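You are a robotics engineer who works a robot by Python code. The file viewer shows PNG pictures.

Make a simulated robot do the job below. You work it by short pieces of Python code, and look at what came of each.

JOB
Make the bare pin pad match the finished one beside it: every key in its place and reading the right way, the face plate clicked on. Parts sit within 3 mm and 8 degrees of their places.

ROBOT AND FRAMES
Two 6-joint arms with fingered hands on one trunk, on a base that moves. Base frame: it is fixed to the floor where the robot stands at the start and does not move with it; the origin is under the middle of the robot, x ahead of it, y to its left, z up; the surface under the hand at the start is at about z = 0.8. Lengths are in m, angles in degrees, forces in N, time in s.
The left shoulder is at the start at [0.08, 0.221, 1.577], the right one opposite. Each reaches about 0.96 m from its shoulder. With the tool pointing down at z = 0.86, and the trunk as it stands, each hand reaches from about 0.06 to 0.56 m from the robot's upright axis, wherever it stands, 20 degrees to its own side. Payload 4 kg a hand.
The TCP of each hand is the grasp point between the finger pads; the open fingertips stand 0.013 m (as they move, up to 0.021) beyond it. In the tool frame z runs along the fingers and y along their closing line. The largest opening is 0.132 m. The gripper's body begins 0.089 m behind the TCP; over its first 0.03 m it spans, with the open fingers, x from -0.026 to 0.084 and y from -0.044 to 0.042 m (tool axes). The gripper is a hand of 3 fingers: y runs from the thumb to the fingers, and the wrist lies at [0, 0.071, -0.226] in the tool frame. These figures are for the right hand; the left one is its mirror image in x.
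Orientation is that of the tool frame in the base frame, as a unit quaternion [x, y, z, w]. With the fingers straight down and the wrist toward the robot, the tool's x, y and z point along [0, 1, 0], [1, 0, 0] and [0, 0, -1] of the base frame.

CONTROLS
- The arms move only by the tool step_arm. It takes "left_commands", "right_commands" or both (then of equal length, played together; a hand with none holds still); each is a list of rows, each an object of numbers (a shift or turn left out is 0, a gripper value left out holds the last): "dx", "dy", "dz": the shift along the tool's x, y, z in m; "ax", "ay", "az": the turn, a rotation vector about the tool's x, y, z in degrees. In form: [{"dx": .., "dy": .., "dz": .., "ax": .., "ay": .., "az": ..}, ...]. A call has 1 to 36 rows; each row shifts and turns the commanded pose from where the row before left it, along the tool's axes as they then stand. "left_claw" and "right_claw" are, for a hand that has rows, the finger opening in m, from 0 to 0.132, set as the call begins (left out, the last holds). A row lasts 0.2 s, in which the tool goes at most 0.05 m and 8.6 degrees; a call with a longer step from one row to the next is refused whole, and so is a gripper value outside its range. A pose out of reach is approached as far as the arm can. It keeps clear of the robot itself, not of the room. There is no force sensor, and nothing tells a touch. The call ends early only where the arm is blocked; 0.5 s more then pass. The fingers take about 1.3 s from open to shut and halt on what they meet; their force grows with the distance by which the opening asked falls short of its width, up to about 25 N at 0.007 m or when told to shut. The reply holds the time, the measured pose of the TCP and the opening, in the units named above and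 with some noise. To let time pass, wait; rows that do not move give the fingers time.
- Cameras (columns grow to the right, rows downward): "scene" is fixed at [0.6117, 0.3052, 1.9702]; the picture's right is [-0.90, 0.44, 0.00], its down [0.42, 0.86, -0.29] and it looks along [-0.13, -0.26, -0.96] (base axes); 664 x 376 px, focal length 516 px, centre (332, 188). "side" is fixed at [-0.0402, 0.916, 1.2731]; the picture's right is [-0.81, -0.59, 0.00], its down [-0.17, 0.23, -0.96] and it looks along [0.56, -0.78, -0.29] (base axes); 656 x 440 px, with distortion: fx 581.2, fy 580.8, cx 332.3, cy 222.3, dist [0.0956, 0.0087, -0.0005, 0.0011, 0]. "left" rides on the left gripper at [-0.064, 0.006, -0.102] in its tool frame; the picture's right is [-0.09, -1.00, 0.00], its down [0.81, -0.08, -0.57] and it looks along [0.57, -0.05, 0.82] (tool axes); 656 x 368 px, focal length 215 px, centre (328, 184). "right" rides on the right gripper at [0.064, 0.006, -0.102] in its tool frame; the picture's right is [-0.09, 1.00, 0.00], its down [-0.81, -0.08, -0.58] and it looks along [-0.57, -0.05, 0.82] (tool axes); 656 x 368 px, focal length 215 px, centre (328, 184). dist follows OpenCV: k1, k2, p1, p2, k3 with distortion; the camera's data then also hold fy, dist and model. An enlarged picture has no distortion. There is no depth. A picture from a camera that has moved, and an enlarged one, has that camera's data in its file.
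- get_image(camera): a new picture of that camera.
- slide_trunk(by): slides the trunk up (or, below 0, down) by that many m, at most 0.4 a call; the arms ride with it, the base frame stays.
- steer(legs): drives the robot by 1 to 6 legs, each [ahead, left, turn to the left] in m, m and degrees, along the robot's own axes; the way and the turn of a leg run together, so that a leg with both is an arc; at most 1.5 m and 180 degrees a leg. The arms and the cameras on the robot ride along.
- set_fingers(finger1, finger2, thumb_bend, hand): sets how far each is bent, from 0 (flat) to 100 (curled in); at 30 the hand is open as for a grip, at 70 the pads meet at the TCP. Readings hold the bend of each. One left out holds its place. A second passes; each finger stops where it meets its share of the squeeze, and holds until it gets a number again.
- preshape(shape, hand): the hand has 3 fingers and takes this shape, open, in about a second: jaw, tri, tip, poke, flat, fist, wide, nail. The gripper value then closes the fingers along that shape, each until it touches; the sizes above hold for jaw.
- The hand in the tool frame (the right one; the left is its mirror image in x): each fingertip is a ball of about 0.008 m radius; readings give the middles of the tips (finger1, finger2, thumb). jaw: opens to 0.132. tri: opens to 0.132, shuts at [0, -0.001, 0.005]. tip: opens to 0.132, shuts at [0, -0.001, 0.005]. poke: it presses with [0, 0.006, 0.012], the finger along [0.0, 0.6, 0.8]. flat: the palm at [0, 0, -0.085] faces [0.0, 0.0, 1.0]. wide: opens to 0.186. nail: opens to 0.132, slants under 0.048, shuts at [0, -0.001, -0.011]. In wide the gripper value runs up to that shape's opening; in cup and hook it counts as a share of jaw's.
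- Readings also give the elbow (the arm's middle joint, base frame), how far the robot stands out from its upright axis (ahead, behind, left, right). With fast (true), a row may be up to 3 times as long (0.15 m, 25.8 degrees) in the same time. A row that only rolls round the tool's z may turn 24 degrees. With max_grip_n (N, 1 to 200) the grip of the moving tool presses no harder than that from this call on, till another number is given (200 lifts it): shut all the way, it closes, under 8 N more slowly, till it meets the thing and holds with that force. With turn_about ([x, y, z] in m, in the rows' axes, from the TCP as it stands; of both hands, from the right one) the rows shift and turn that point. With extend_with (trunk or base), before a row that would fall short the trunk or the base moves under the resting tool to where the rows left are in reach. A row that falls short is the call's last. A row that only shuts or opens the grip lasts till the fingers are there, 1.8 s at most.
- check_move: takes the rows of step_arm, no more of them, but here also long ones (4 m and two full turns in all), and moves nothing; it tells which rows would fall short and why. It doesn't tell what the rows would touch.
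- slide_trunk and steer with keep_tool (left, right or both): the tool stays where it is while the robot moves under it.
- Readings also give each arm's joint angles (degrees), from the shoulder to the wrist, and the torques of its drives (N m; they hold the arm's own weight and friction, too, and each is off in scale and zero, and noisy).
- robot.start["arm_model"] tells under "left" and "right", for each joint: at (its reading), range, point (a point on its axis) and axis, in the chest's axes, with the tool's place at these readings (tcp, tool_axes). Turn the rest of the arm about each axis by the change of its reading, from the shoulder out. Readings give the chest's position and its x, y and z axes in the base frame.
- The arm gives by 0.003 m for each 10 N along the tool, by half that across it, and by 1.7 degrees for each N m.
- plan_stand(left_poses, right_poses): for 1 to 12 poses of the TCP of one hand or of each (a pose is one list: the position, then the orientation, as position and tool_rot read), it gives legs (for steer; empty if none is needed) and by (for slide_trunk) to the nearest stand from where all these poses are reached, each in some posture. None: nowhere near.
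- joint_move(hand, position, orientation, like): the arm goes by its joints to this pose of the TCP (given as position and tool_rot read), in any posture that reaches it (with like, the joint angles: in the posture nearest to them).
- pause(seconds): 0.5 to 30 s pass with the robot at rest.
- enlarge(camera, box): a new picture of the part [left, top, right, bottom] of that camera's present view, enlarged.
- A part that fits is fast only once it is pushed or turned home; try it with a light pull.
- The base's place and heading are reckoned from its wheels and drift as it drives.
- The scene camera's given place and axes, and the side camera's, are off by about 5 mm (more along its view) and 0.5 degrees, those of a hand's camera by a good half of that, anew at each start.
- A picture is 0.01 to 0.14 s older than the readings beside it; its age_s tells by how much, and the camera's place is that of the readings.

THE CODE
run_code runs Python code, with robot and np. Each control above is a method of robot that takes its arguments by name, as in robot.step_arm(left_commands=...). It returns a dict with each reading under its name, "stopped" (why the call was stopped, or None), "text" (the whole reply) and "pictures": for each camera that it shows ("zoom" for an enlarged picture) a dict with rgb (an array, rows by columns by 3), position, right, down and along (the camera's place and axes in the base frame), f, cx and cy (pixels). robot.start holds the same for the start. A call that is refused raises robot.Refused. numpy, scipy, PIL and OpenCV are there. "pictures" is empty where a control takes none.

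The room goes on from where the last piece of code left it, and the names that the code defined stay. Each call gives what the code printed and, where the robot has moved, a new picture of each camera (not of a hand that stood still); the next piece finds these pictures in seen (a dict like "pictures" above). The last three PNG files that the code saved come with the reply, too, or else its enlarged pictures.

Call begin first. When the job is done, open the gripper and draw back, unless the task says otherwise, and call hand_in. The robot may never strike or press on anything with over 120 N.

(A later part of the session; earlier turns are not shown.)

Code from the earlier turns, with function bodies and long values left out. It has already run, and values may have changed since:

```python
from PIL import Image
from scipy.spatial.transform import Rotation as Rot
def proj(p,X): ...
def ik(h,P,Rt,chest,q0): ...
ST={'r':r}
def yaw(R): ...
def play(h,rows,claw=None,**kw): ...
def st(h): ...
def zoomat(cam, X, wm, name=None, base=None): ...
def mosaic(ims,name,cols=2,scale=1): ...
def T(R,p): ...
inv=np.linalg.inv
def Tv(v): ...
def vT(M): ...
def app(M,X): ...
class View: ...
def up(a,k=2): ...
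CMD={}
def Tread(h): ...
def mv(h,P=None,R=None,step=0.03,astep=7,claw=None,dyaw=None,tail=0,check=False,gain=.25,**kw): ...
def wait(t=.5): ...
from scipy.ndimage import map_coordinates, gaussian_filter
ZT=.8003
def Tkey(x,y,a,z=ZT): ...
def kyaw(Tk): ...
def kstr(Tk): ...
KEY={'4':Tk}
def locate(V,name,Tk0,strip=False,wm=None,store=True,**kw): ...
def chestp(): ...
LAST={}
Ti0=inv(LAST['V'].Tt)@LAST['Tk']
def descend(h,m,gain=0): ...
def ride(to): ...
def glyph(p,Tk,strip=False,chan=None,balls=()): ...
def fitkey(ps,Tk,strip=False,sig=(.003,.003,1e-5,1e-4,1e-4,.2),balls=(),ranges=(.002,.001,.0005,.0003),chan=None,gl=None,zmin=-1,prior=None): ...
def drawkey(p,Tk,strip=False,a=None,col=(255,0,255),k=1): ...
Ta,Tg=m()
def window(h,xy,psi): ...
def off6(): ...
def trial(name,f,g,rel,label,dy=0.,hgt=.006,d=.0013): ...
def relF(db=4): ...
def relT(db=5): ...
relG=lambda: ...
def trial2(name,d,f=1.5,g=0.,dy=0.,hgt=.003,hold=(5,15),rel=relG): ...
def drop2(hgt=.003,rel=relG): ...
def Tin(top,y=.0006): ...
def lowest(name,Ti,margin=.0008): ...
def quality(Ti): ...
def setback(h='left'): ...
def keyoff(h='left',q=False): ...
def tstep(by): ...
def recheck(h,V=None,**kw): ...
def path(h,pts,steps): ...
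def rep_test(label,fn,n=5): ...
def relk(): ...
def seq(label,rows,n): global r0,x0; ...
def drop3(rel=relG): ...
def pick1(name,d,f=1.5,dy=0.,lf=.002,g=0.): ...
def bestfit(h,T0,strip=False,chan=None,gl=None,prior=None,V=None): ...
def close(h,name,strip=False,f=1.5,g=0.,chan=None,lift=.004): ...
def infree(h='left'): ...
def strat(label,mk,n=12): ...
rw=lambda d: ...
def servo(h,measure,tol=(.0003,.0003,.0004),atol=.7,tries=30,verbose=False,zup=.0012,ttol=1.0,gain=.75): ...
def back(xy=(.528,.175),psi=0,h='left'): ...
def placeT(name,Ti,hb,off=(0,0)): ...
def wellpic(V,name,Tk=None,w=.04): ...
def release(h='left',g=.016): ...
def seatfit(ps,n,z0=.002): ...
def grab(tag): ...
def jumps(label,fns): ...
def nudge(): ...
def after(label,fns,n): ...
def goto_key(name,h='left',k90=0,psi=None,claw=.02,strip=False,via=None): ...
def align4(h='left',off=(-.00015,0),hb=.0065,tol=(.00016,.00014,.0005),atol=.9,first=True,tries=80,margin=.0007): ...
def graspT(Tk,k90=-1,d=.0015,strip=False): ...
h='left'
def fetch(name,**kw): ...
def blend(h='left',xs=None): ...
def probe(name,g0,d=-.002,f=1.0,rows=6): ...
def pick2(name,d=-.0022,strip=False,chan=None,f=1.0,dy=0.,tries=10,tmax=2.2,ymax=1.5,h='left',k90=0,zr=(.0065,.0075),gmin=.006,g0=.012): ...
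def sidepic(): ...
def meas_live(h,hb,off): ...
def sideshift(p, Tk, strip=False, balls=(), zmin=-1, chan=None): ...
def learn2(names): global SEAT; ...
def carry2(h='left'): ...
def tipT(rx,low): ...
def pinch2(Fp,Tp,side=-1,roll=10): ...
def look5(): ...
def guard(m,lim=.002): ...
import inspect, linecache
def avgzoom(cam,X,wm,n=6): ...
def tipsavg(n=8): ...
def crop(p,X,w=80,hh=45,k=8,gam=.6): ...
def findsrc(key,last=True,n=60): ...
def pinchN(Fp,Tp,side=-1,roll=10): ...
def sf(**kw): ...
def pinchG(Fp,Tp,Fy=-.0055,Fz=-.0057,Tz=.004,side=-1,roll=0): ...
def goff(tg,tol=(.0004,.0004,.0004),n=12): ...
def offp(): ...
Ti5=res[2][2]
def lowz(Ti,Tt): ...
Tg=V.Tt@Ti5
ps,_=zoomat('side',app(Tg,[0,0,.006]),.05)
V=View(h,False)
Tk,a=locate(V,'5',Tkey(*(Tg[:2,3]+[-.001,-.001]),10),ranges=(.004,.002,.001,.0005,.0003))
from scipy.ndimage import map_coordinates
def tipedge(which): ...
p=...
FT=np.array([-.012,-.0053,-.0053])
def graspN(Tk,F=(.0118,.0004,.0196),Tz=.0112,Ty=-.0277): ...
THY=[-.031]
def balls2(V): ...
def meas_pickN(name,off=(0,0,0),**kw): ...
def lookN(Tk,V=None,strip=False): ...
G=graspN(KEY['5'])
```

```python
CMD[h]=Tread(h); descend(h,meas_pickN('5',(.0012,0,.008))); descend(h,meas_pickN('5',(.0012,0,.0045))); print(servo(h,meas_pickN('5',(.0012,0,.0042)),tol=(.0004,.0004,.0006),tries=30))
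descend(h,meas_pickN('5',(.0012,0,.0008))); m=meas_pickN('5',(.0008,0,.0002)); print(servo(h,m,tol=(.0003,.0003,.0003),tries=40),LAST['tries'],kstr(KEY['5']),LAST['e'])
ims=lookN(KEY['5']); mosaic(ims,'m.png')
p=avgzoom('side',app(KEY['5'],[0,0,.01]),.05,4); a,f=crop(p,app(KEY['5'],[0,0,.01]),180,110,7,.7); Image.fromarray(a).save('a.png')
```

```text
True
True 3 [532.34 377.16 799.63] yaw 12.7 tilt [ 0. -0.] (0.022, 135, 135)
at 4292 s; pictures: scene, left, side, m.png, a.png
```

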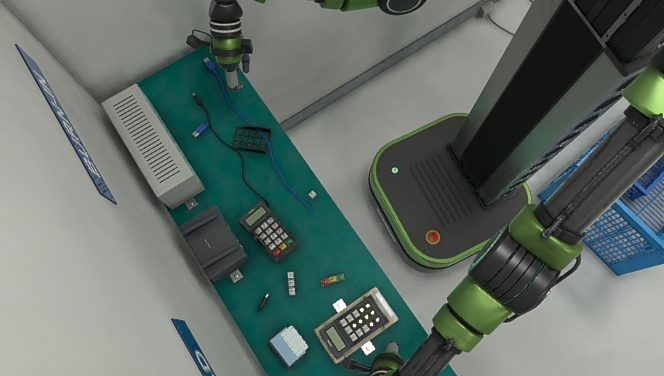

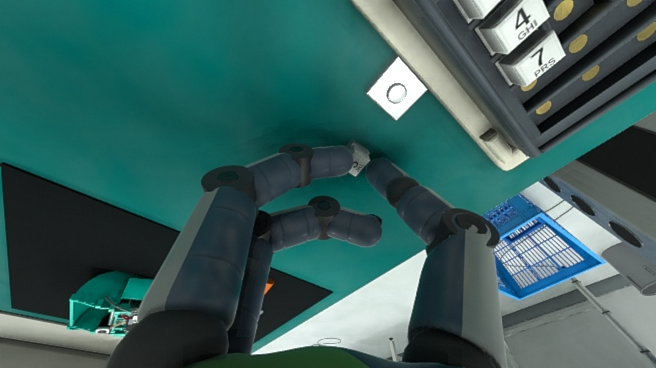

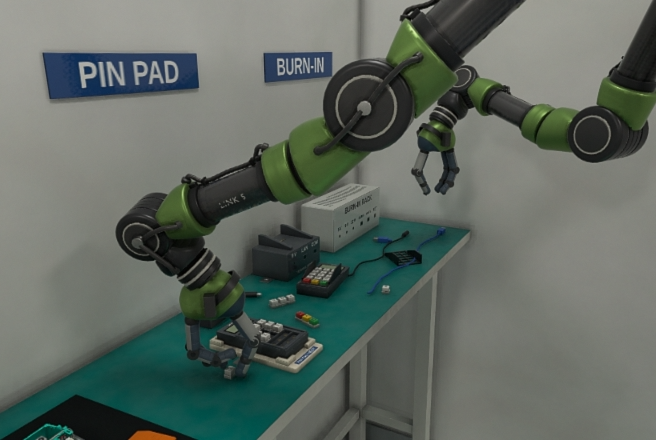

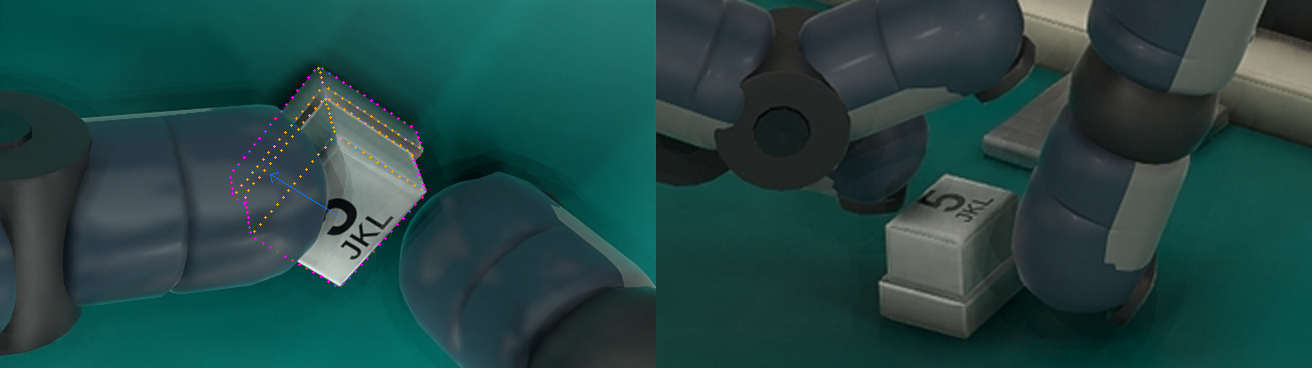

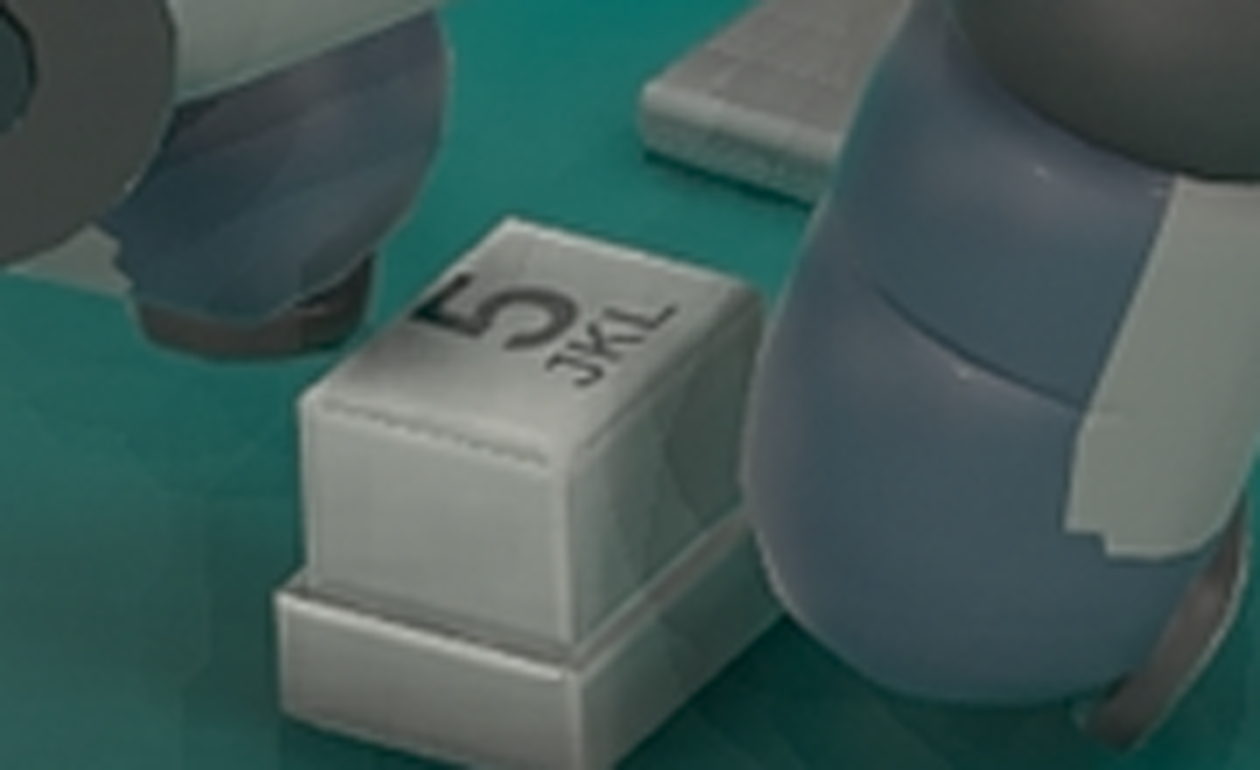

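```python
GK=dict(F=(.0113,.0003,.0183),Tz=.0111)
m=meas_pickN('5',(.0006,0,0),**GK); print(servo(h,m,tol=(.0003,.0003,.0003),tries=60),LAST['tries'],kstr(KEY['5']),LAST['e'])
play(h,[{}]*3); wait(); Ta,Tg_=m(); print(np.round(KEY['5'][:3,:3].T@(Ta[:3,3]-Tg_[:3,3])*1000,2))
V=LAST['V']; Ti0=inv(V.Tt)@LAST['Tk']; glN=glyph(LAST['p'],LAST['Tk'],False,None,balls2(V)); ims=lookN(KEY['5'])
sf(thumb_bend=59); wait(); THY[0]=-.0272; ims+=lookN(KEY['5'])
CMD[h]=Tread(h); mv(h,CMD[h][:3,3]+[0,0,.004],step=.001,gain=0); wait(); V=View(h,False); ims+=lookN(V.Tt@Ti0,V); mosaic(ims,'m.png')
```

```text
Traceback (most recent call last):
  File "code227", line 2, in <module>
    m=meas_pickN('5',(.0006,0,0),**GK); print(servo(h,m,tol=(.0003,.0003,.0003),tries=60),LAST['tries'],kstr(KEY['5']),LAST['e'])
                                              ~~~~~^^^^^^^^^^^^^^^^^^^^^^^^^^^^^^^^^^^^^^
  File "code137", line 4, in servo
    Ta,Tg=measure(); e=Ta[:3,3]-Tg[:3,3]; ea=Rot.from_matrix(Ta[:3,:3]@Tg[:3,:3].T).as_rotvec(); et=Tg[:3,:3].T@e
          ~~~~~~~^^
  File "code225", line 16, in m
    if e[0]>.12 or e[1]<.6*e[2]: Image.fromarray(drawkey(p,Tk)).save('bad.png'); raise Exception('bad fit %s'%(e,))
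                                                                                 ^^^^^^^^^^^^^^^^^^^^^^^^^^^^^^^^^^
Exception: bad fit (0.07, 71, 133)
at 4296 s; pictures: scene, left, side, bad.png
```

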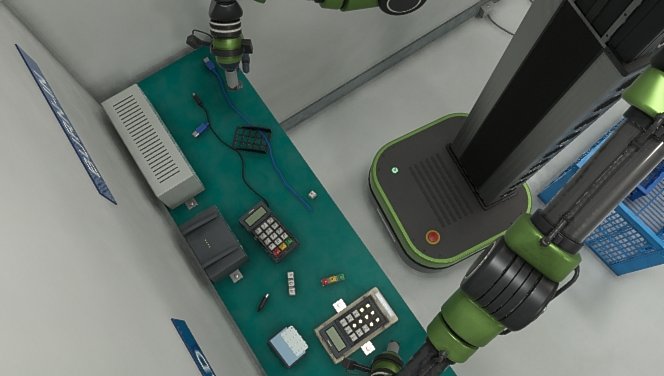

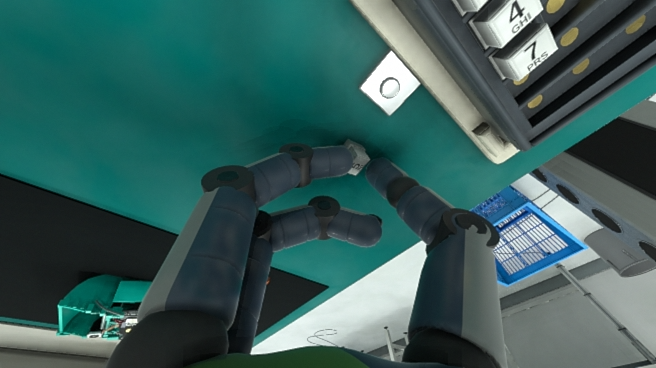

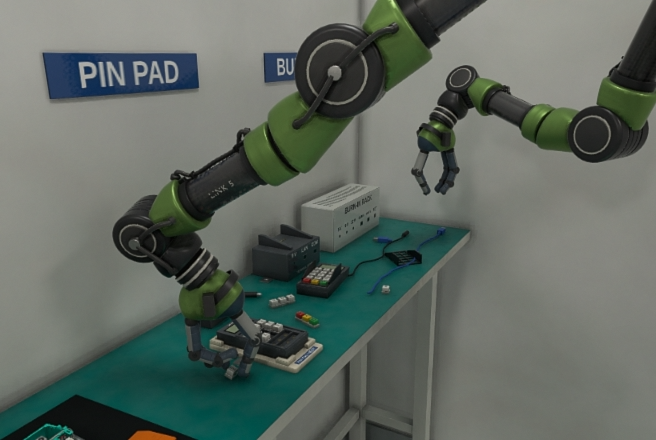

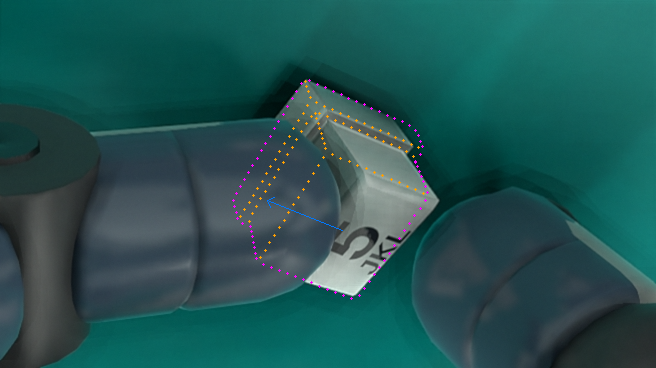

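```python
st(h); CMD[h]=Tread(h); mv(h,CMD[h][:3,3]+KEY['5'][:3,:3]@[.0018,0,.0005],step=.001,gain=0); mv(h,CMD[h][:3,3]+[0,0,.016],step=.004,gain=0); ride(chestp()[2]-.009); wait(); st(h)
V=View(h,False); Tk,a=locate(V,'5',Tkey(*KEY['5'][:2,3],kyaw(KEY['5'])),ranges=(.003,.002,.001,.0005,.0003)); mosaic(lookN(Tk),'m.png')
G=graspN(KEY['5'],**GK)
for dz in (.64,.645,.65,.655,.66,.665):
    q,e=ik(h,G[:3,3],G[:3,:3],np.r_[chestp()[:2],G[2,3]+dz],ST['r']['left_joint angles']); print(dz,np.round(q,1),round(e,4))
print(chestp()[2]-G[2,3])
```

```text
left [0.537  0.3917 0.8149] yaw 41.88 z [-0.0782 -0.0132 -0.9969] gap 0.0161 q [22.9, 46.0, 0.0, 12.7, 11.6, -101.1, 17.6] chest [0.0047, 0.0004, 1.4808] t 4296.3
left [0.5353 0.3911 0.8233] yaw 41.87 z [-0.078  -0.0177 -0.9968] gap 0.0161 q [22.9, 37.6, 0.0, 32.5, 12.3, -112.3, 20.1] chest [0.0042, 0.0006, 1.4696] t 4299.3
5 [532.53 377.42 800.3 ] yaw 12.6 tilt [ 0. -0.] (0.008, 124, 125)
0.64 [  22.9   39.8    0.    29.1   12.1 -111.6   19.5] 0.0
0.645 [  22.9   41.1    0.    25.5   11.9 -109.5   19. ] 0.0
0.65 [  22.9   43.2    0.    20.6   11.7 -106.6   18.4] 0.0
0.655 [  22.9   46.9    0.    12.1   11.5 -101.9   17.4] 0.0026
0.66 [  22.8   46.6    0.    12.1   11.4 -101.3   17.3] 0.0101
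0.665 [  22.8   46.2    0.    12.1   11.4 -100.7   17.2] 0.0177
0.6562014372769368
at 4299 s; pictures: scene, right, left, side, m.png
```

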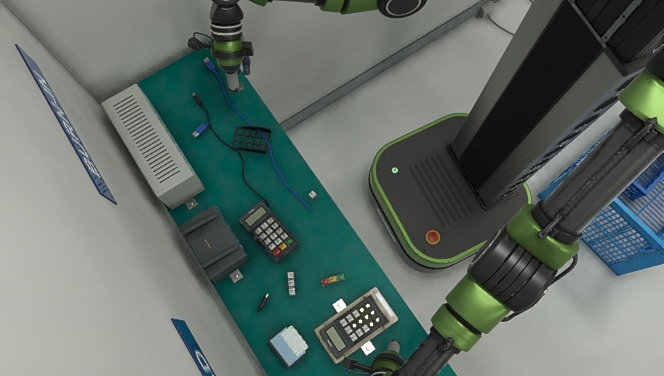

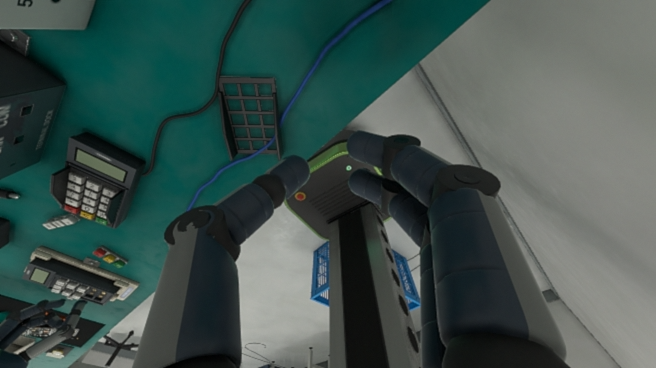

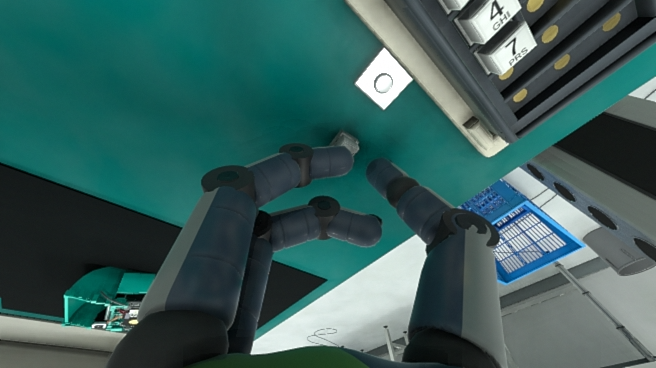

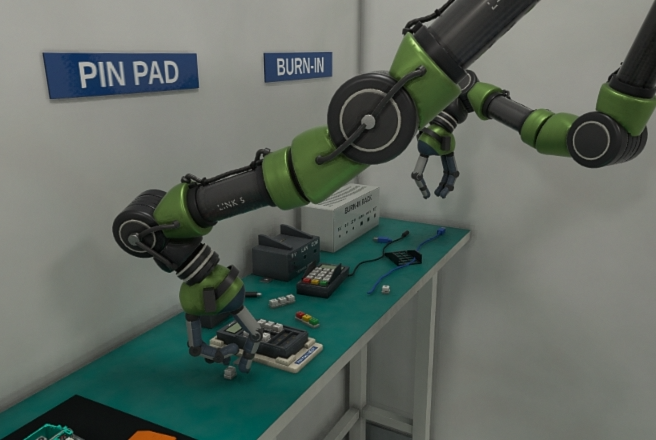

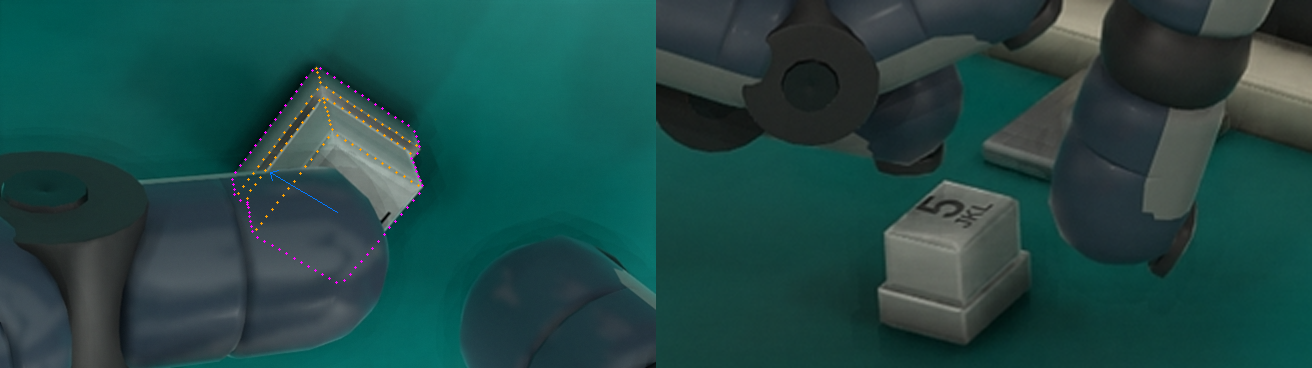

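```python
CMD[h]=Tread(h); G=graspN(KEY['5'],**GK); P=G[:3,3]+KEY['5'][:3,:3]@[.0013,0,0]; P[2]=chestp()[2]-.640; mv(h,P,G[:3,:3],step=.003,gain=0,check=True); wait()
ride(chestp()[2]-(P[2]-G[2,3])+.0052); wait(); CMD[h]=Tread(h); st(h)
print(servo(h,meas_pickN('5',(.0013,0,.0047),**GK),tol=(.0004,.0004,.0006),tries=30))
descend(h,meas_pickN('5',(.0013,0,.0008),**GK))
m=meas_pickN('5',(.0008,0,0),**GK); print(servo(h,m,tol=(.0003,.0003,.0003),tries=60),LAST['tries'],kstr(KEY['5']),LAST['e']); st(h)
mosaic(lookN(KEY['5']),'m.png')
```

```text
left [0.5399 0.3927 0.818 ] yaw 41.88 z [-0.079  -0.015  -0.9968] gap 0.0161 q [22.9, 38.6, 0.0, 31.5, 12.3, -112.4, 20.1] chest [0.0044, 0.0005, 1.4601] t 4302.4
True
Traceback (most recent call last):
  File "code229", line 5, in <module>
    m=meas_pickN('5',(.0008,0,0),**GK); print(servo(h,m,tol=(.0003,.0003,.0003),tries=60),LAST['tries'],kstr(KEY['5']),LAST['e']); st(h)
                                              ~~~~~^^^^^^^^^^^^^^^^^^^^^^^^^^^^^^^^^^^^^^
  File "code137", line 4, in servo
    Ta,Tg=measure(); e=Ta[:3,3]-Tg[:3,3]; ea=Rot.from_matrix(Ta[:3,:3]@Tg[:3,:3].T).as_rotvec(); et=Tg[:3,:3].T@e
          ~~~~~~~^^
  File "code225", line 16, in m
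    if e[0]>.12 or e[1]<.6*e[2]: Image.fromarray(drawkey(p,Tk)).save('bad.png'); raise Exception('bad fit %s'%(e,))
                                                                                 ^^^^^^^^^^^^^^^^^^^^^^^^^^^^^^^^^^
Exception: bad fit (0.06, 76, 136)
at 4307 s; pictures: scene, right, left, side, bad.png
```

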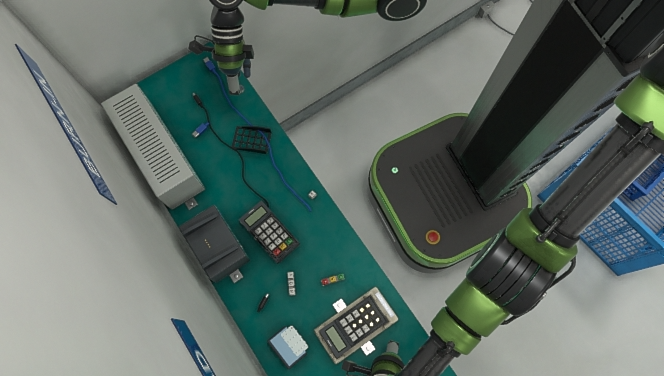

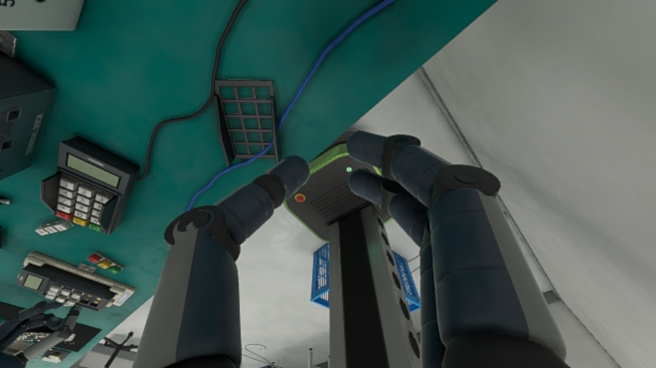

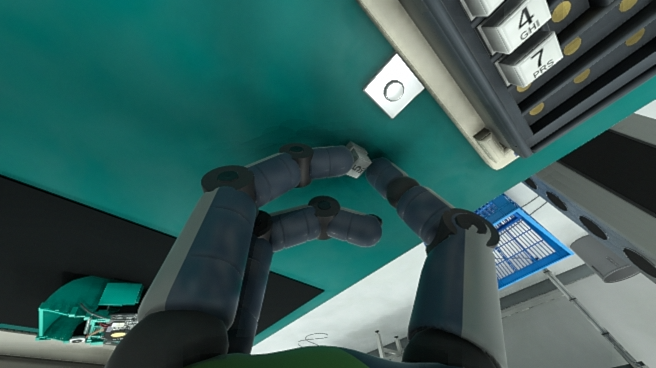

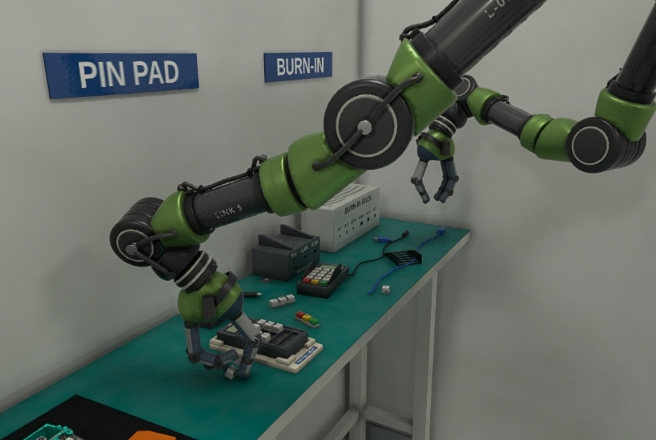

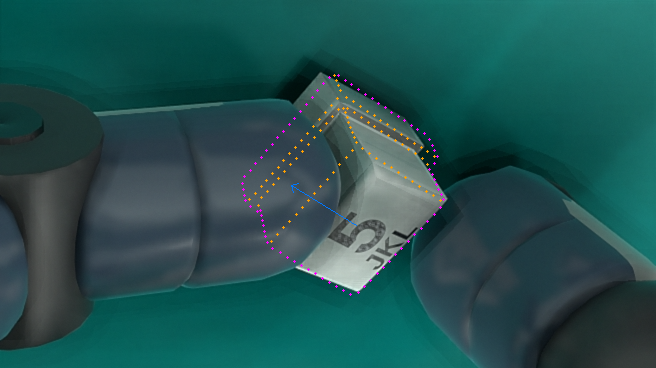

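```python
ps,_=zoomat('side',app(KEY['5'],[0,0,.012]),.05); ims=[up(ps['rgb'][128:312,164:492],2)]
sf(thumb_bend=56); THY[0]=-.0325; CMD[h]=Tread(h); mv(h,CMD[h][:3,3]+KEY['5'][:3,:3]@[.0028,0,.0003],step=.001,gain=0); wait()
V=View(h,False); Tk,e=fitkey(V.z(app(KEY['5'],[0,0,.007]),.05),Tkey(*KEY['5'][:2,3],12.6),balls=balls2(V),ranges=(.003,.002,.001,.0005,.0003)); KEY['5']=Tk; print(kstr(Tk),e)
GK=dict(F=(.0121,.0003,.0183),Tz=.0111)
m=meas_pickN('5',(.0012,0,0),**GK); print(servo(h,m,tol=(.0003,.0003,.0003),tries=60),LAST['tries'],kstr(KEY['5']),LAST['e']); st(h)
mosaic(ims+ims+lookN(KEY['5']),'m.png')
```

```text
[529.93 377.84 800.3 ] yaw 14.0 tilt [-0. -0.] (0.046, 107, 136)
True 10 [531.43 377.   799.71] yaw 12.6 tilt [ 0. -0.] (0.02, 136, 136)
left [0.5404 0.3916 0.813 ] yaw 41.87 z [-0.077  -0.0203 -0.9968] gap 0.0161 q [23.0, 39.7, 0.0, 28.6, 12.3, -110.7, 19.3] chest [0.0043, 0.0005, 1.4601] t 4321.6
at 4322 s; pictures: scene, left, side, m.png
```

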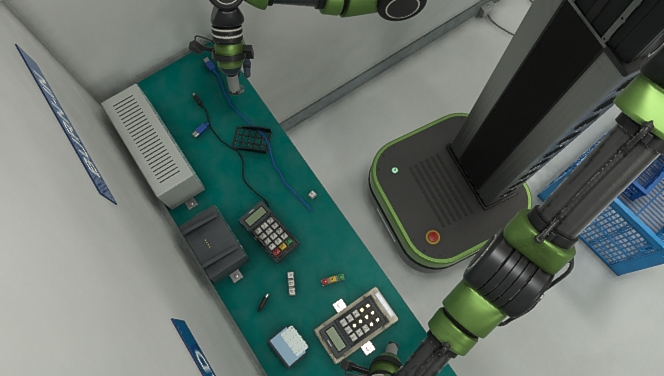

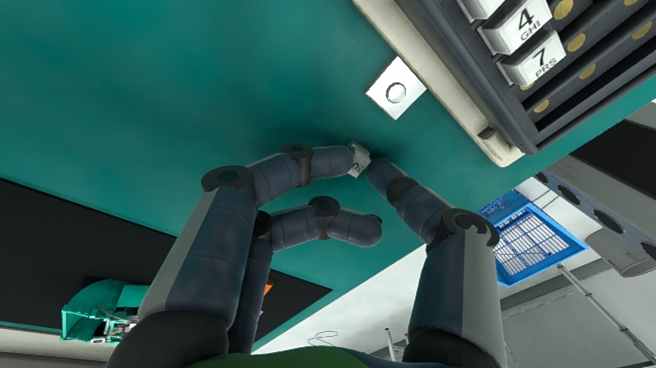

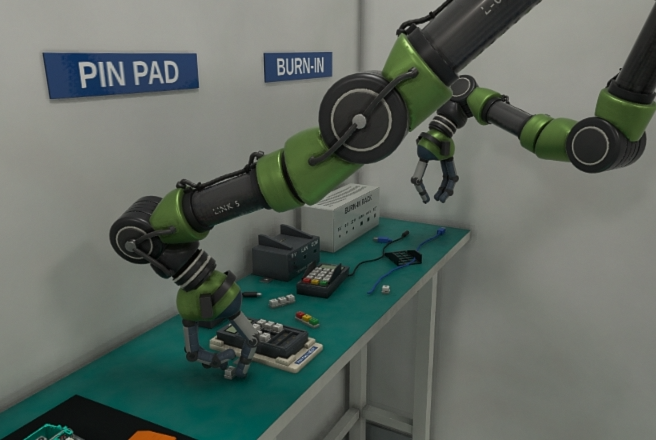

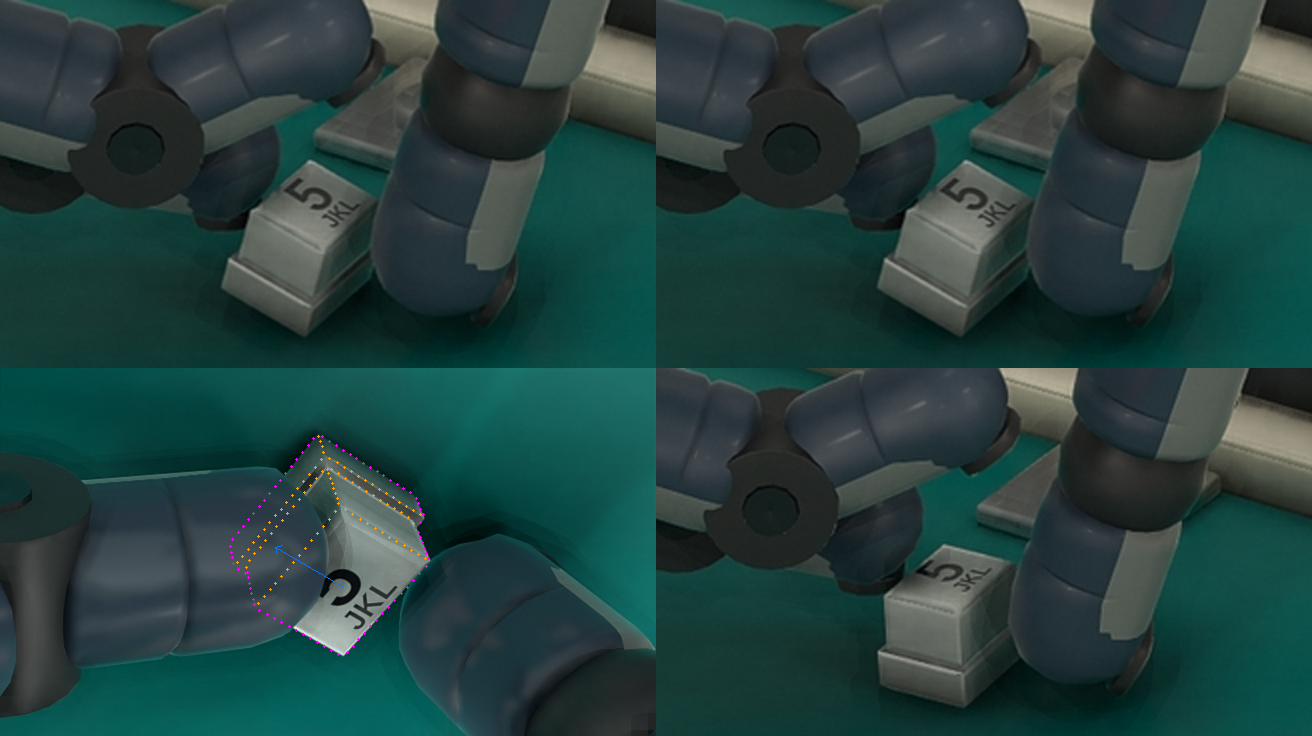

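```python
V=LAST['V']; glN=glyph(LAST['p'],LAST['Tk'],False,None,balls2(V)); print(len(glN[0]))
def meas_pickN2(name,off=(0,0,0),gl=None,**kw):
    def m():
        V=View(h,False); p=V.z(app(KEY[name],[0,0,.007]),.05); T0=KEY[name].copy(); T0[2,3]=ZT
        Tk,e=fitkey(p,T0,sig=(.003,.003,.0005,1e-4,1e-4,.2),balls=balls2(V),gl=gl); 
        if e[1]<.93*e[2]:
            best=(e[1]/e[2],Tk,e)
            for t in (-3,-6,-10,3,6):
                pv=T(np.eye(3),[-.00635*np.sign(-t),0,0]); T2,e2=fitkey(p,T0@pv@Tv(np.r_[0,0,0,0,np.radians(t),0])@inv(pv),sig=(.003,.003,.0005,1e-3,.1,.2),balls=balls2(V),gl=gl,ranges=(.001,.0005,.0003))
                if e2[1]/e2[2]>best[0]: best=(e2[1]/e2[2],T2,e2)
            _,Tk,e=best; s=np.sign(-Tk[2,0]) if abs(Tk[2,0])>1e-3 else 1
            b=app(Tk,[s*.00635,0,0]); Tl=Tkey(0,0,kyaw(Tk)); Tl[:3,3]=b-Tl[:3,0]*s*.00635; print('   tilted %.1f'%np.degrees(Tk[2,0]),e); Tk=Tl
        LAST.update(V=V,p=p,Tk=Tk,e=e)
        if e[0]>.12 or e[1]<.6*e[2]: Image.fromarray(drawkey(p,Tk)).save('bad.png'); raise Exception('bad fit %s'%(e,))
        KEY[name]=Tk; G=graspN(Tk,**kw); G[:3,3]+=Tk[:3,:3]@np.array(off); return V.Tt,G
    return m
m=meas_pickN2('5',(.0003,0,0),glN,**GK); print(servo(h,m,tol=(.0003,.0003,.0003),tries=60),LAST['tries'],kstr(KEY['5']),LAST['e'])
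play(h,[{}]*3); wait(); Ta,Tg_=m(); print(np.round(KEY['5'][:3,:3].T@(Ta[:3,3]-Tg_[:3,3])*1000,2))
V=LAST['V']; Ti0=inv(V.Tt)@LAST['Tk']; ims=lookN(KEY['5'])
sf(thumb_bend=59); wait(); THY[0]=-.0272; ims+=lookN(KEY['5'])
CMD[h]=Tread(h); mv(h,CMD[h][:3,3]+[0,0,.004],step=.001,gain=0); wait(); V=View(h,False); ims+=lookN(V.Tt@Ti0,V); mosaic(ims,'m.png')
```

```text
Traceback (most recent call last):
  File "code231", line 1, in <module>
    V=LAST['V']; glN=glyph(LAST['p'],LAST['Tk'],False,None,balls2(V)); print(len(glN[0]))
                     ~~~~~^^^^^^^^^^^^^^^^^^^^^^^^^^^^^^^^^^^^^^^^^^^
  File "code40", line 25, in glyph
    P=np.array([bp(u) for u in q]); Tg=np.array([bp(u) for u in q+np.stack([-n[:,1],n[:,0]],1)])-P; Out=np.array([bp(u) for u in q+n])-P
                ~~^^^
  File "code40", line 24, in bp
    o,d=ray(p,*u); o=app(Ti,o); d=Ti[:3,:3]@d; return o+d*(ZTOP-o[2])/d[2]
        ~~~^^^^^^
TypeError: 'numpy.ndarray' object is not callable
at 4322 s; pictures: none, as the robot has not moved
```

```python
import re
names=set()
for i in range(1,400):
    for l in linecache.getlines('code%d'%i):
        m_=re.match(r'def (\w+)',l)
        if m_: names.add(m_.group(1))
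print([n for n in names if not callable(globals().get(n))])
print(findsrc('def ray(')); exec(findsrc('def ray(')[1])
```

```text
['tp', 'meas_pickN2', 'res', 'ray']
(4, "def ray(p,u,v):\n    fx=p['f']; fy=p.get('fy',fx)\n    if p.get('dist') is not None:\n        K=np.array([[fx,0,p['cx']],[0,fy,p['cy']],[0,0,1.]])\n        x,y=cv2.undistortPoints(np.array([[[u,v]]],float),K,np.array(p['dist'])).ravel()\n    else:\n        x=(u-p['cx'])/fx; y=(v-p['cy'])/fy\n    d=np.array(p['along'])+x*np.array(p['right'])+y*np.array(p['down'])\n    return np.array(p['position']),d/np.linalg.norm(d)\n")
at 4322 s; pictures: none, as the robot has not moved
```

```python
V=LAST['V']; glN=glyph(LAST['p'],LAST['Tk'],False,None,balls2(V)); print(len(glN[0]))
def meas_pickN2(name,off=(0,0,0),gl=None,**kw):
    def m():
        V=View(h,False); p=V.z(app(KEY[name],[0,0,.007]),.05); T0=KEY[name].copy(); T0[2,3]=ZT
        Tk,e=fitkey(p,T0,sig=(.003,.003,.0005,1e-4,1e-4,.2),balls=balls2(V),gl=gl); 
        if e[1]<.93*e[2]:
            best=(e[1]/e[2],Tk,e)
            for t in (-3,-6,-10,3,6):
                pv=T(np.eye(3),[.00635*np.sign(t),0,0]); T2,e2=fitkey(p,T0@pv@Tv(np.r_[0,0,0,0,np.radians(t),0])@inv(pv),sig=(.003,.003,.0005,1e-3,.1,.2),balls=balls2(V),gl=gl,ranges=(.001,.0005,.0003))
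                if e2[1]/e2[2]>best[0]: best=(e2[1]/e2[2],T2,e2)
            _,Tk,e=best; s=np.sign(-Tk[2,0]) if abs(Tk[2,0])>1e-3 else 1
            b=app(Tk,[s*.00635,0,0]); Tl=Tkey(0,0,kyaw(Tk)); Tl[:3,3]=b-Tl[:3,0]*s*.00635; print('   tilted %.1f'%np.degrees(Tk[2,0]),e); Tk=Tl
        LAST.update(V=V,p=p,Tk=Tk,e=e)
        if e[0]>.12 or e[1]<.6*e[2]: Image.fromarray(drawkey(p,Tk)).save('bad.png'); raise Exception('bad fit %s'%(e,))
        KEY[name]=Tk; G=graspN(Tk,**kw); G[:3,3]+=Tk[:3,:3]@np.array(off); return V.Tt,G
    return m
m=meas_pickN2('5',(.0003,0,0),glN,**GK); print(servo(h,m,tol=(.0003,.0003,.0003),tries=60),LAST['tries'],kstr(KEY['5']),LAST['e'])
play(h,[{}]*3); wait(); Ta,Tg_=m(); print(np.round(KEY['5'][:3,:3].T@(Ta[:3,3]-Tg_[:3,3])*1000,2))
V=LAST['V']; Ti0=inv(V.Tt)@LAST['Tk']; ims=lookN(KEY['5'])
sf(thumb_bend=59); wait(); THY[0]=-.0272; ims+=lookN(KEY['5'])
CMD[h]=Tread(h); mv(h,CMD[h][:3,3]+[0,0,.004],step=.001,gain=0); wait(); V=View(h,False); ims+=lookN(V.Tt@Ti0,V); mosaic(ims,'m.png')
```

```text
120
   tilted 9.0 (0.028, 260, 260)
   tilted 5.3 (0.02, 256, 256)
   tilted 5.2 (0.023, 260, 260)
   tilted 5.1 (0.02, 257, 257)
   tilted 10.2 (0.033, 261, 261)
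   tilted 8.2 (0.028, 257, 257)
   tilted 9.3 (0.03, 258, 259)
   tilted 4.6 (0.026, 258, 258)
   tilted 8.4 (0.027, 258, 258)
   tilted 3.3 (0.018, 259, 259)
   tilted 5.7 (0.023, 258, 258)
   tilted 4.6 (0.023, 257, 257)
   tilted 4.3 (0.023, 257, 257)
   tilted 6.3 (0.022, 256, 256)
   tilted 9.6 (0.032, 257, 258)
   tilted 3.3 (0.017, 257, 257)
   tilted 4.7 (0.02, 255, 255)
   tilted 3.7 (0.017, 257, 257)
   tilted 4.7 (0.02, 258, 258)
True 38 [530.61 377.59 800.09] yaw 12.6 tilt [0. 0.] (0.02, 258, 258)
   tilted 4.8 (0.022, 258, 258)
[-0.26  0.13 -0.21]
at 4369 s; pictures: scene, left, side, m.png
```

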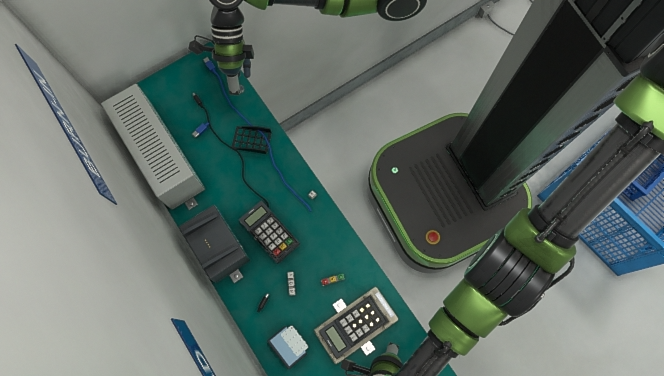

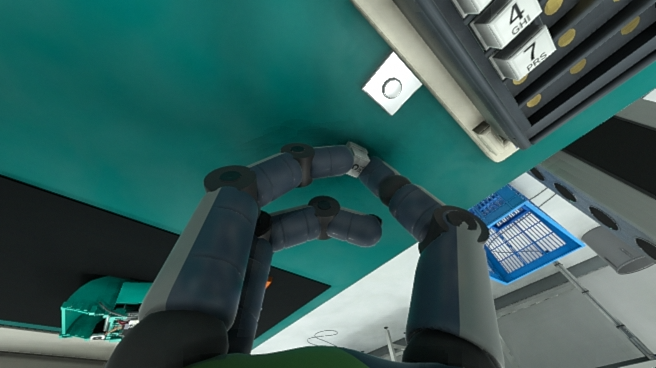

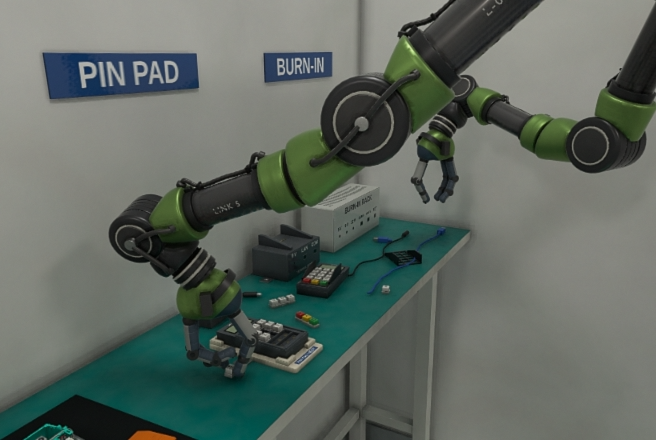

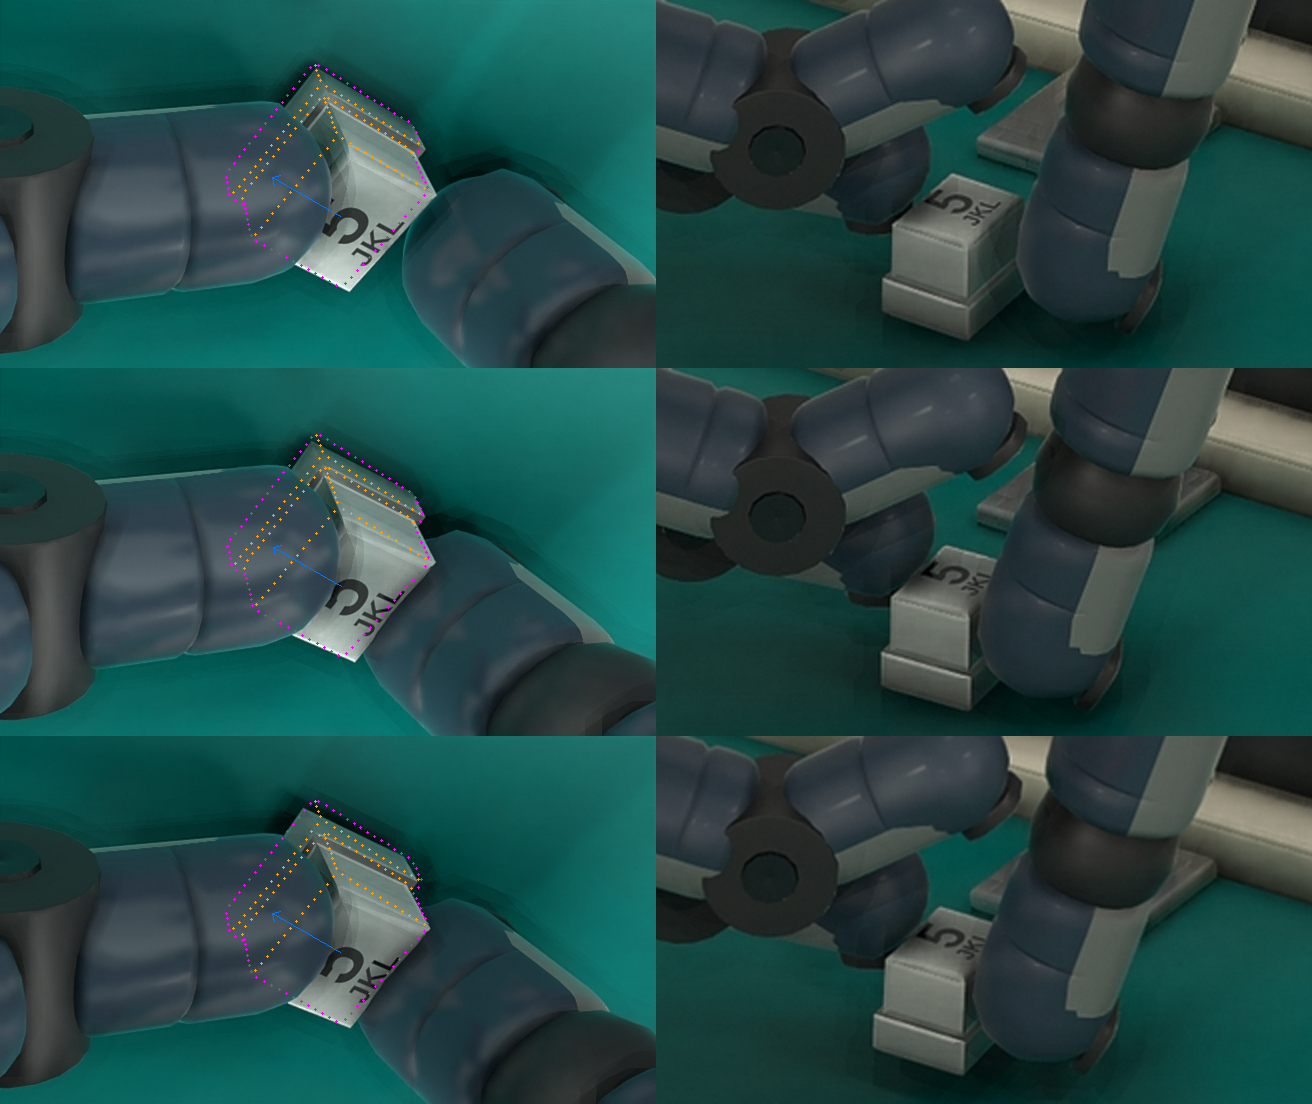

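```python
def fitN(Ti,V=None,gl=None,sig=(.002,.002,.0006,.12,.12,.15),ranges=(.001,.0005,.0003,.0002),multi=False,prior=None,strip=False,chan=None):
    V=V or View(h,False); p=V.z(app(V.Tt@Ti,[0,0,.007]),.085 if strip else .05); B=balls2(V); best=None; ctr=T(np.eye(3),[0,0,.011])
    for rx,ry in ([(0,0),(0,-5),(0,5),(5,0),(-5,0),(5,-5),(-5,-5)] if multi else [(0,0)]):
        Tk,e=fitkey(p,V.Tt@Ti@ctr@Tv(np.r_[0,0,0,np.radians(rx),np.radians(ry),0])@inv(ctr),strip,sig=sig,balls=B,gl=gl,chan=chan,ranges=ranges,prior=V.Tt@(Ti if prior is None else prior)); sc=e[1]/e[2]-2*e[0]
        if best is None or sc>best[0]: best=(sc,Tk,e)
    LAST.update(V=V,p=p,Tk=best[1],e=best[2]); return inv(V.Tt)@best[1]
def relstr(Ta,Tb):
    D=inv(Tb)@Ta; return 'top %s bot %s rot %s'%(np.round((app(D,[0,0,.0123])-[0,0,.0123])*1000,2),np.round(D[:3,3]*1000,2),np.round(np.degrees(vT(D)[3:]),1))
CMD[h]=Tread(h); ride(chestp()[2]+.006); wait()
TiN=fitN(Ti0,gl=glN,multi=True); V=LAST['V']; print(relstr(TiN,Ti0),LAST['e'],kstr(V.Tt@TiN)); a=drawkey(LAST['p'],LAST['Tk'])
ps,_=zoomat('side',app(V.Tt@TiN,[0,0,.012]),.05)
Tg=V.Tt@TiN; best=None
B=np.vstack([balls2(V),app(V.Tt,np.array([[.012,-.02,-.031],[.012,-.01,-.028],[.012,0,-.025]]))])
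for du in (-.004,-.002,0,.002,.004):
  for dv in (-.004,-.002,0,.002,.004):
    T1=Tg.copy(); T1[:3,3]+=du*ps['right']+dv*ps['down']; T2,e=fitkey(ps,T1,sig=(.004,.004,.004,.01,.01,.01),balls=B,gl=glN,ranges=(.0015,.0006,.0004))
    if best is None or e[1]/e[2]>best[0]: best=(e[1]/e[2],T2,e)
T3,e=fitkey(ps,best[1],sig=(.002,.002,.002,.1,.1,.1),balls=B,gl=glN,ranges=(.0005,.0004)); print(relstr(T3,Tg),e,best[2],kstr(T3))
mosaic([a,drawkey(ps,T3,k=2)[256:624,328:984]],'m.png')
```

```text
top [-1.03  0.55  0.29] bot [0.33 0.59 0.37] rot [-0.  -6.4  3.7] (0.022, 181, 183) [530.44 379.01 809.44] yaw 16.3 tilt [-6.2 -1.5]
top [1.35 4.3  2.35] bot [1.5  3.68 2.37] rot [-2.9 -0.7 -1.6] (0.064, 149, 276) (0.069, 152, 298) [530.58 382.9  811.94] yaw 14.8 tilt [-7.6  1.1]
at 4371 s; pictures: scene, right, left, side, m.png
```

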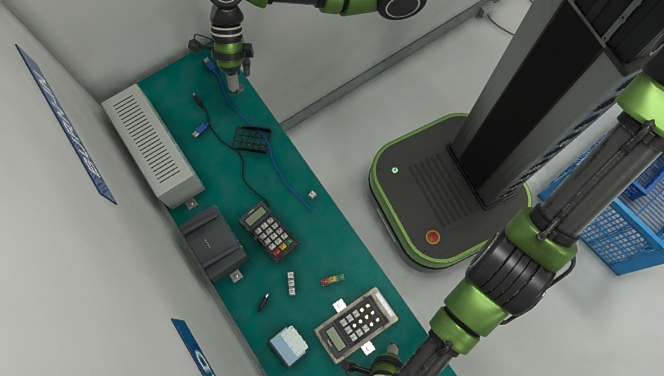

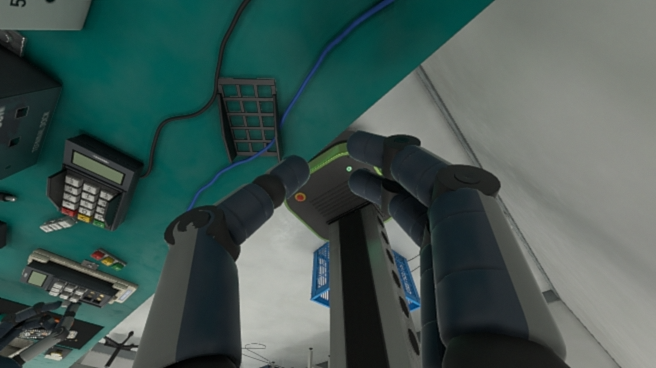

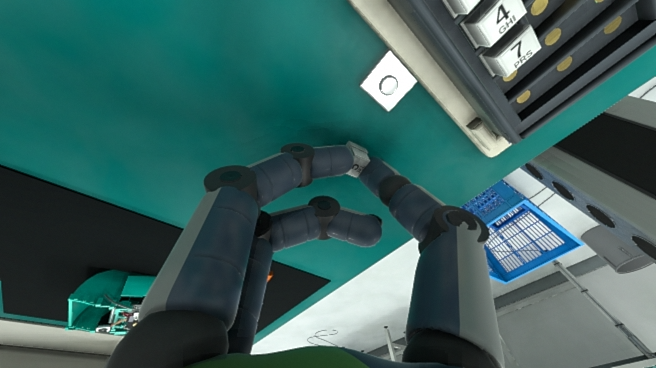

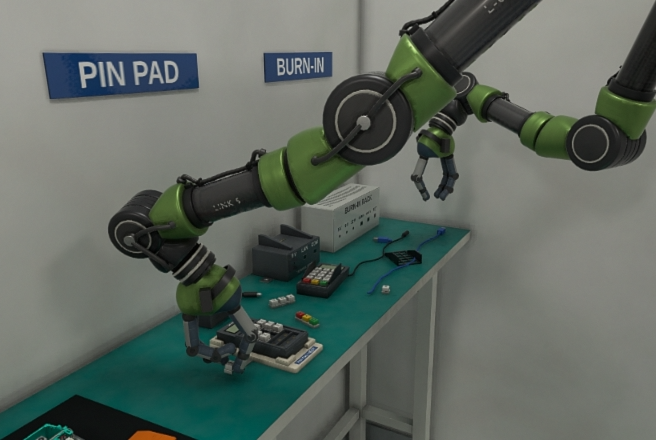

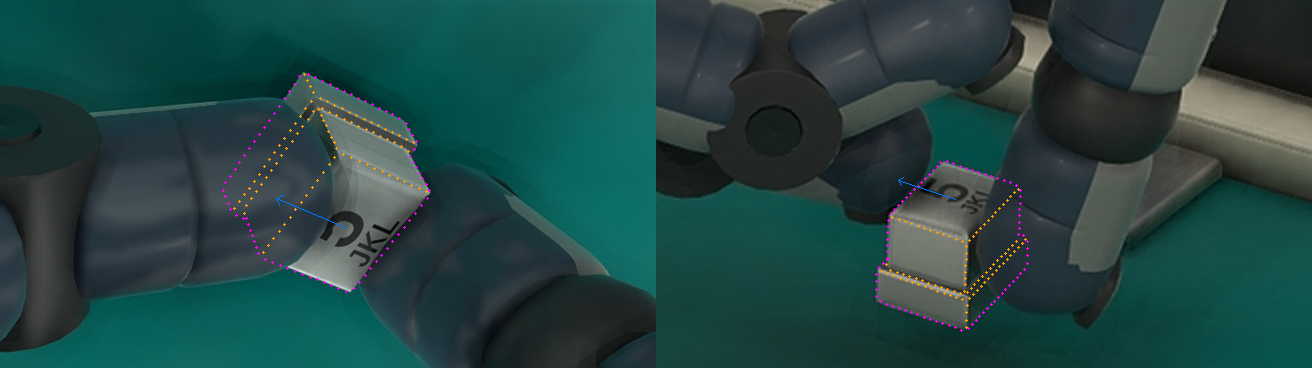

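```python
def setbackN(name,Ti):
    V=View(h,False); d=lowz(Ti,V.Tt)-ZT-.0005
    if d>.005: ride(chestp()[2]-d+.002); wait(); V=View(h,False); d=lowz(Ti,V.Tt)-ZT-.0005
    CMD[h]=Tread(h); mv(h,CMD[h][:3,3]-[0,0,d],step=.001,gain=0); wait(); sf(thumb_bend=56); THY[0]=-.0322; Tg=View(h,False).Tt@Ti
    CMD[h]=Tread(h); mv(h,CMD[h][:3,3]+Tkey(0,0,kyaw(Tg))[:3,:3]@[.0017,0,.001],step=.001,gain=0); wait()
    V=View(h,False); Tk,e=fitkey(V.z(app(Tg,[0,0,.007]),.05),Tkey(*Tg[:2,3],kyaw(Tg)),balls=balls2(V),ranges=(.003,.002,.001,.0005,.0003)); KEY[name]=Tk; print('set back',kstr(Tk),e)
def pinchup(name,gl,b=59,offx=.0003,**kw):
    m=meas_pickN2(name,(offx,0,0),gl,**kw)
    for k in range(4):
        ok=servo(h,m,tol=(.0003,.0003,.0003),tries=60); play(h,[{}]*3); wait()
        if servo(h,m,tol=(.0004,.0004,.0004),tries=1): break
    Ta,Tg_=m(); print('before',np.round(KEY[name][:3,:3].T@(Ta[:3,3]-Tg_[:3,3])*1000,2),LAST['e']); V=LAST['V']; Ti0=inv(V.Tt)@LAST['Tk']
    sf(thumb_bend=b); wait(); THY[0]=-.0272-(59-b)*.0017
    CMD[h]=Tread(h); mv(h,CMD[h][:3,3]+[0,0,.004],step=.001,gain=0); wait()
    Ti=fitN(Ti0,gl=gl,multi=True); print('held',relstr(Ti,Ti0),LAST['e'],'finger in key frame',np.round(app(inv(Ti),FT)*1000,1)); return Ti0,Ti
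setbackN('5',TiN); st(h)
GK=dict(F=(.0131,.0003,.0187),Tz=.0112,Ty=-.029)
Ti0,TiN=pinchup('5',glN,59,**GK); V=LAST['V']; mosaic(lookN(V.Tt@TiN,V),'m.png'); st(h)
```

```text
set back [530.17 378.   800.3 ] yaw 19.0 tilt [ 0. -0.] (0.033, 137, 137)
left [0.5401 0.3932 0.8141] yaw 41.77 z [-0.0838 -0.0259 -0.9961] gap 0.0161 q [23.0, 40.2, 0.0, 27.8, 12.3, -110.8, 19.3] chest [0.004, 0.001, 1.462] t 4375.9
   tilted 2.9 (0.016, 257, 257)
before [-0.02 -0.25  0.02] (0.01, 258, 258)
held top [0.21 1.19 0.15] bot [0.52 1.13 0.16] rot [-0.3 -1.4  6.7] (0.018, 175, 176) finger in key frame [13.2 -2.7 18.2]
left [0.5392 0.3929 0.8185] yaw 46.83 z [-0.0641 -0.0262 -0.9976] gap 0.0115 q [23.9, 36.2, 0.0, 35.9, 15.6, -112.8, 24.2] chest [0.004, 0.001, 1.462] t 4417.5
at 4418 s; pictures: scene, right, left, side, m.png
```

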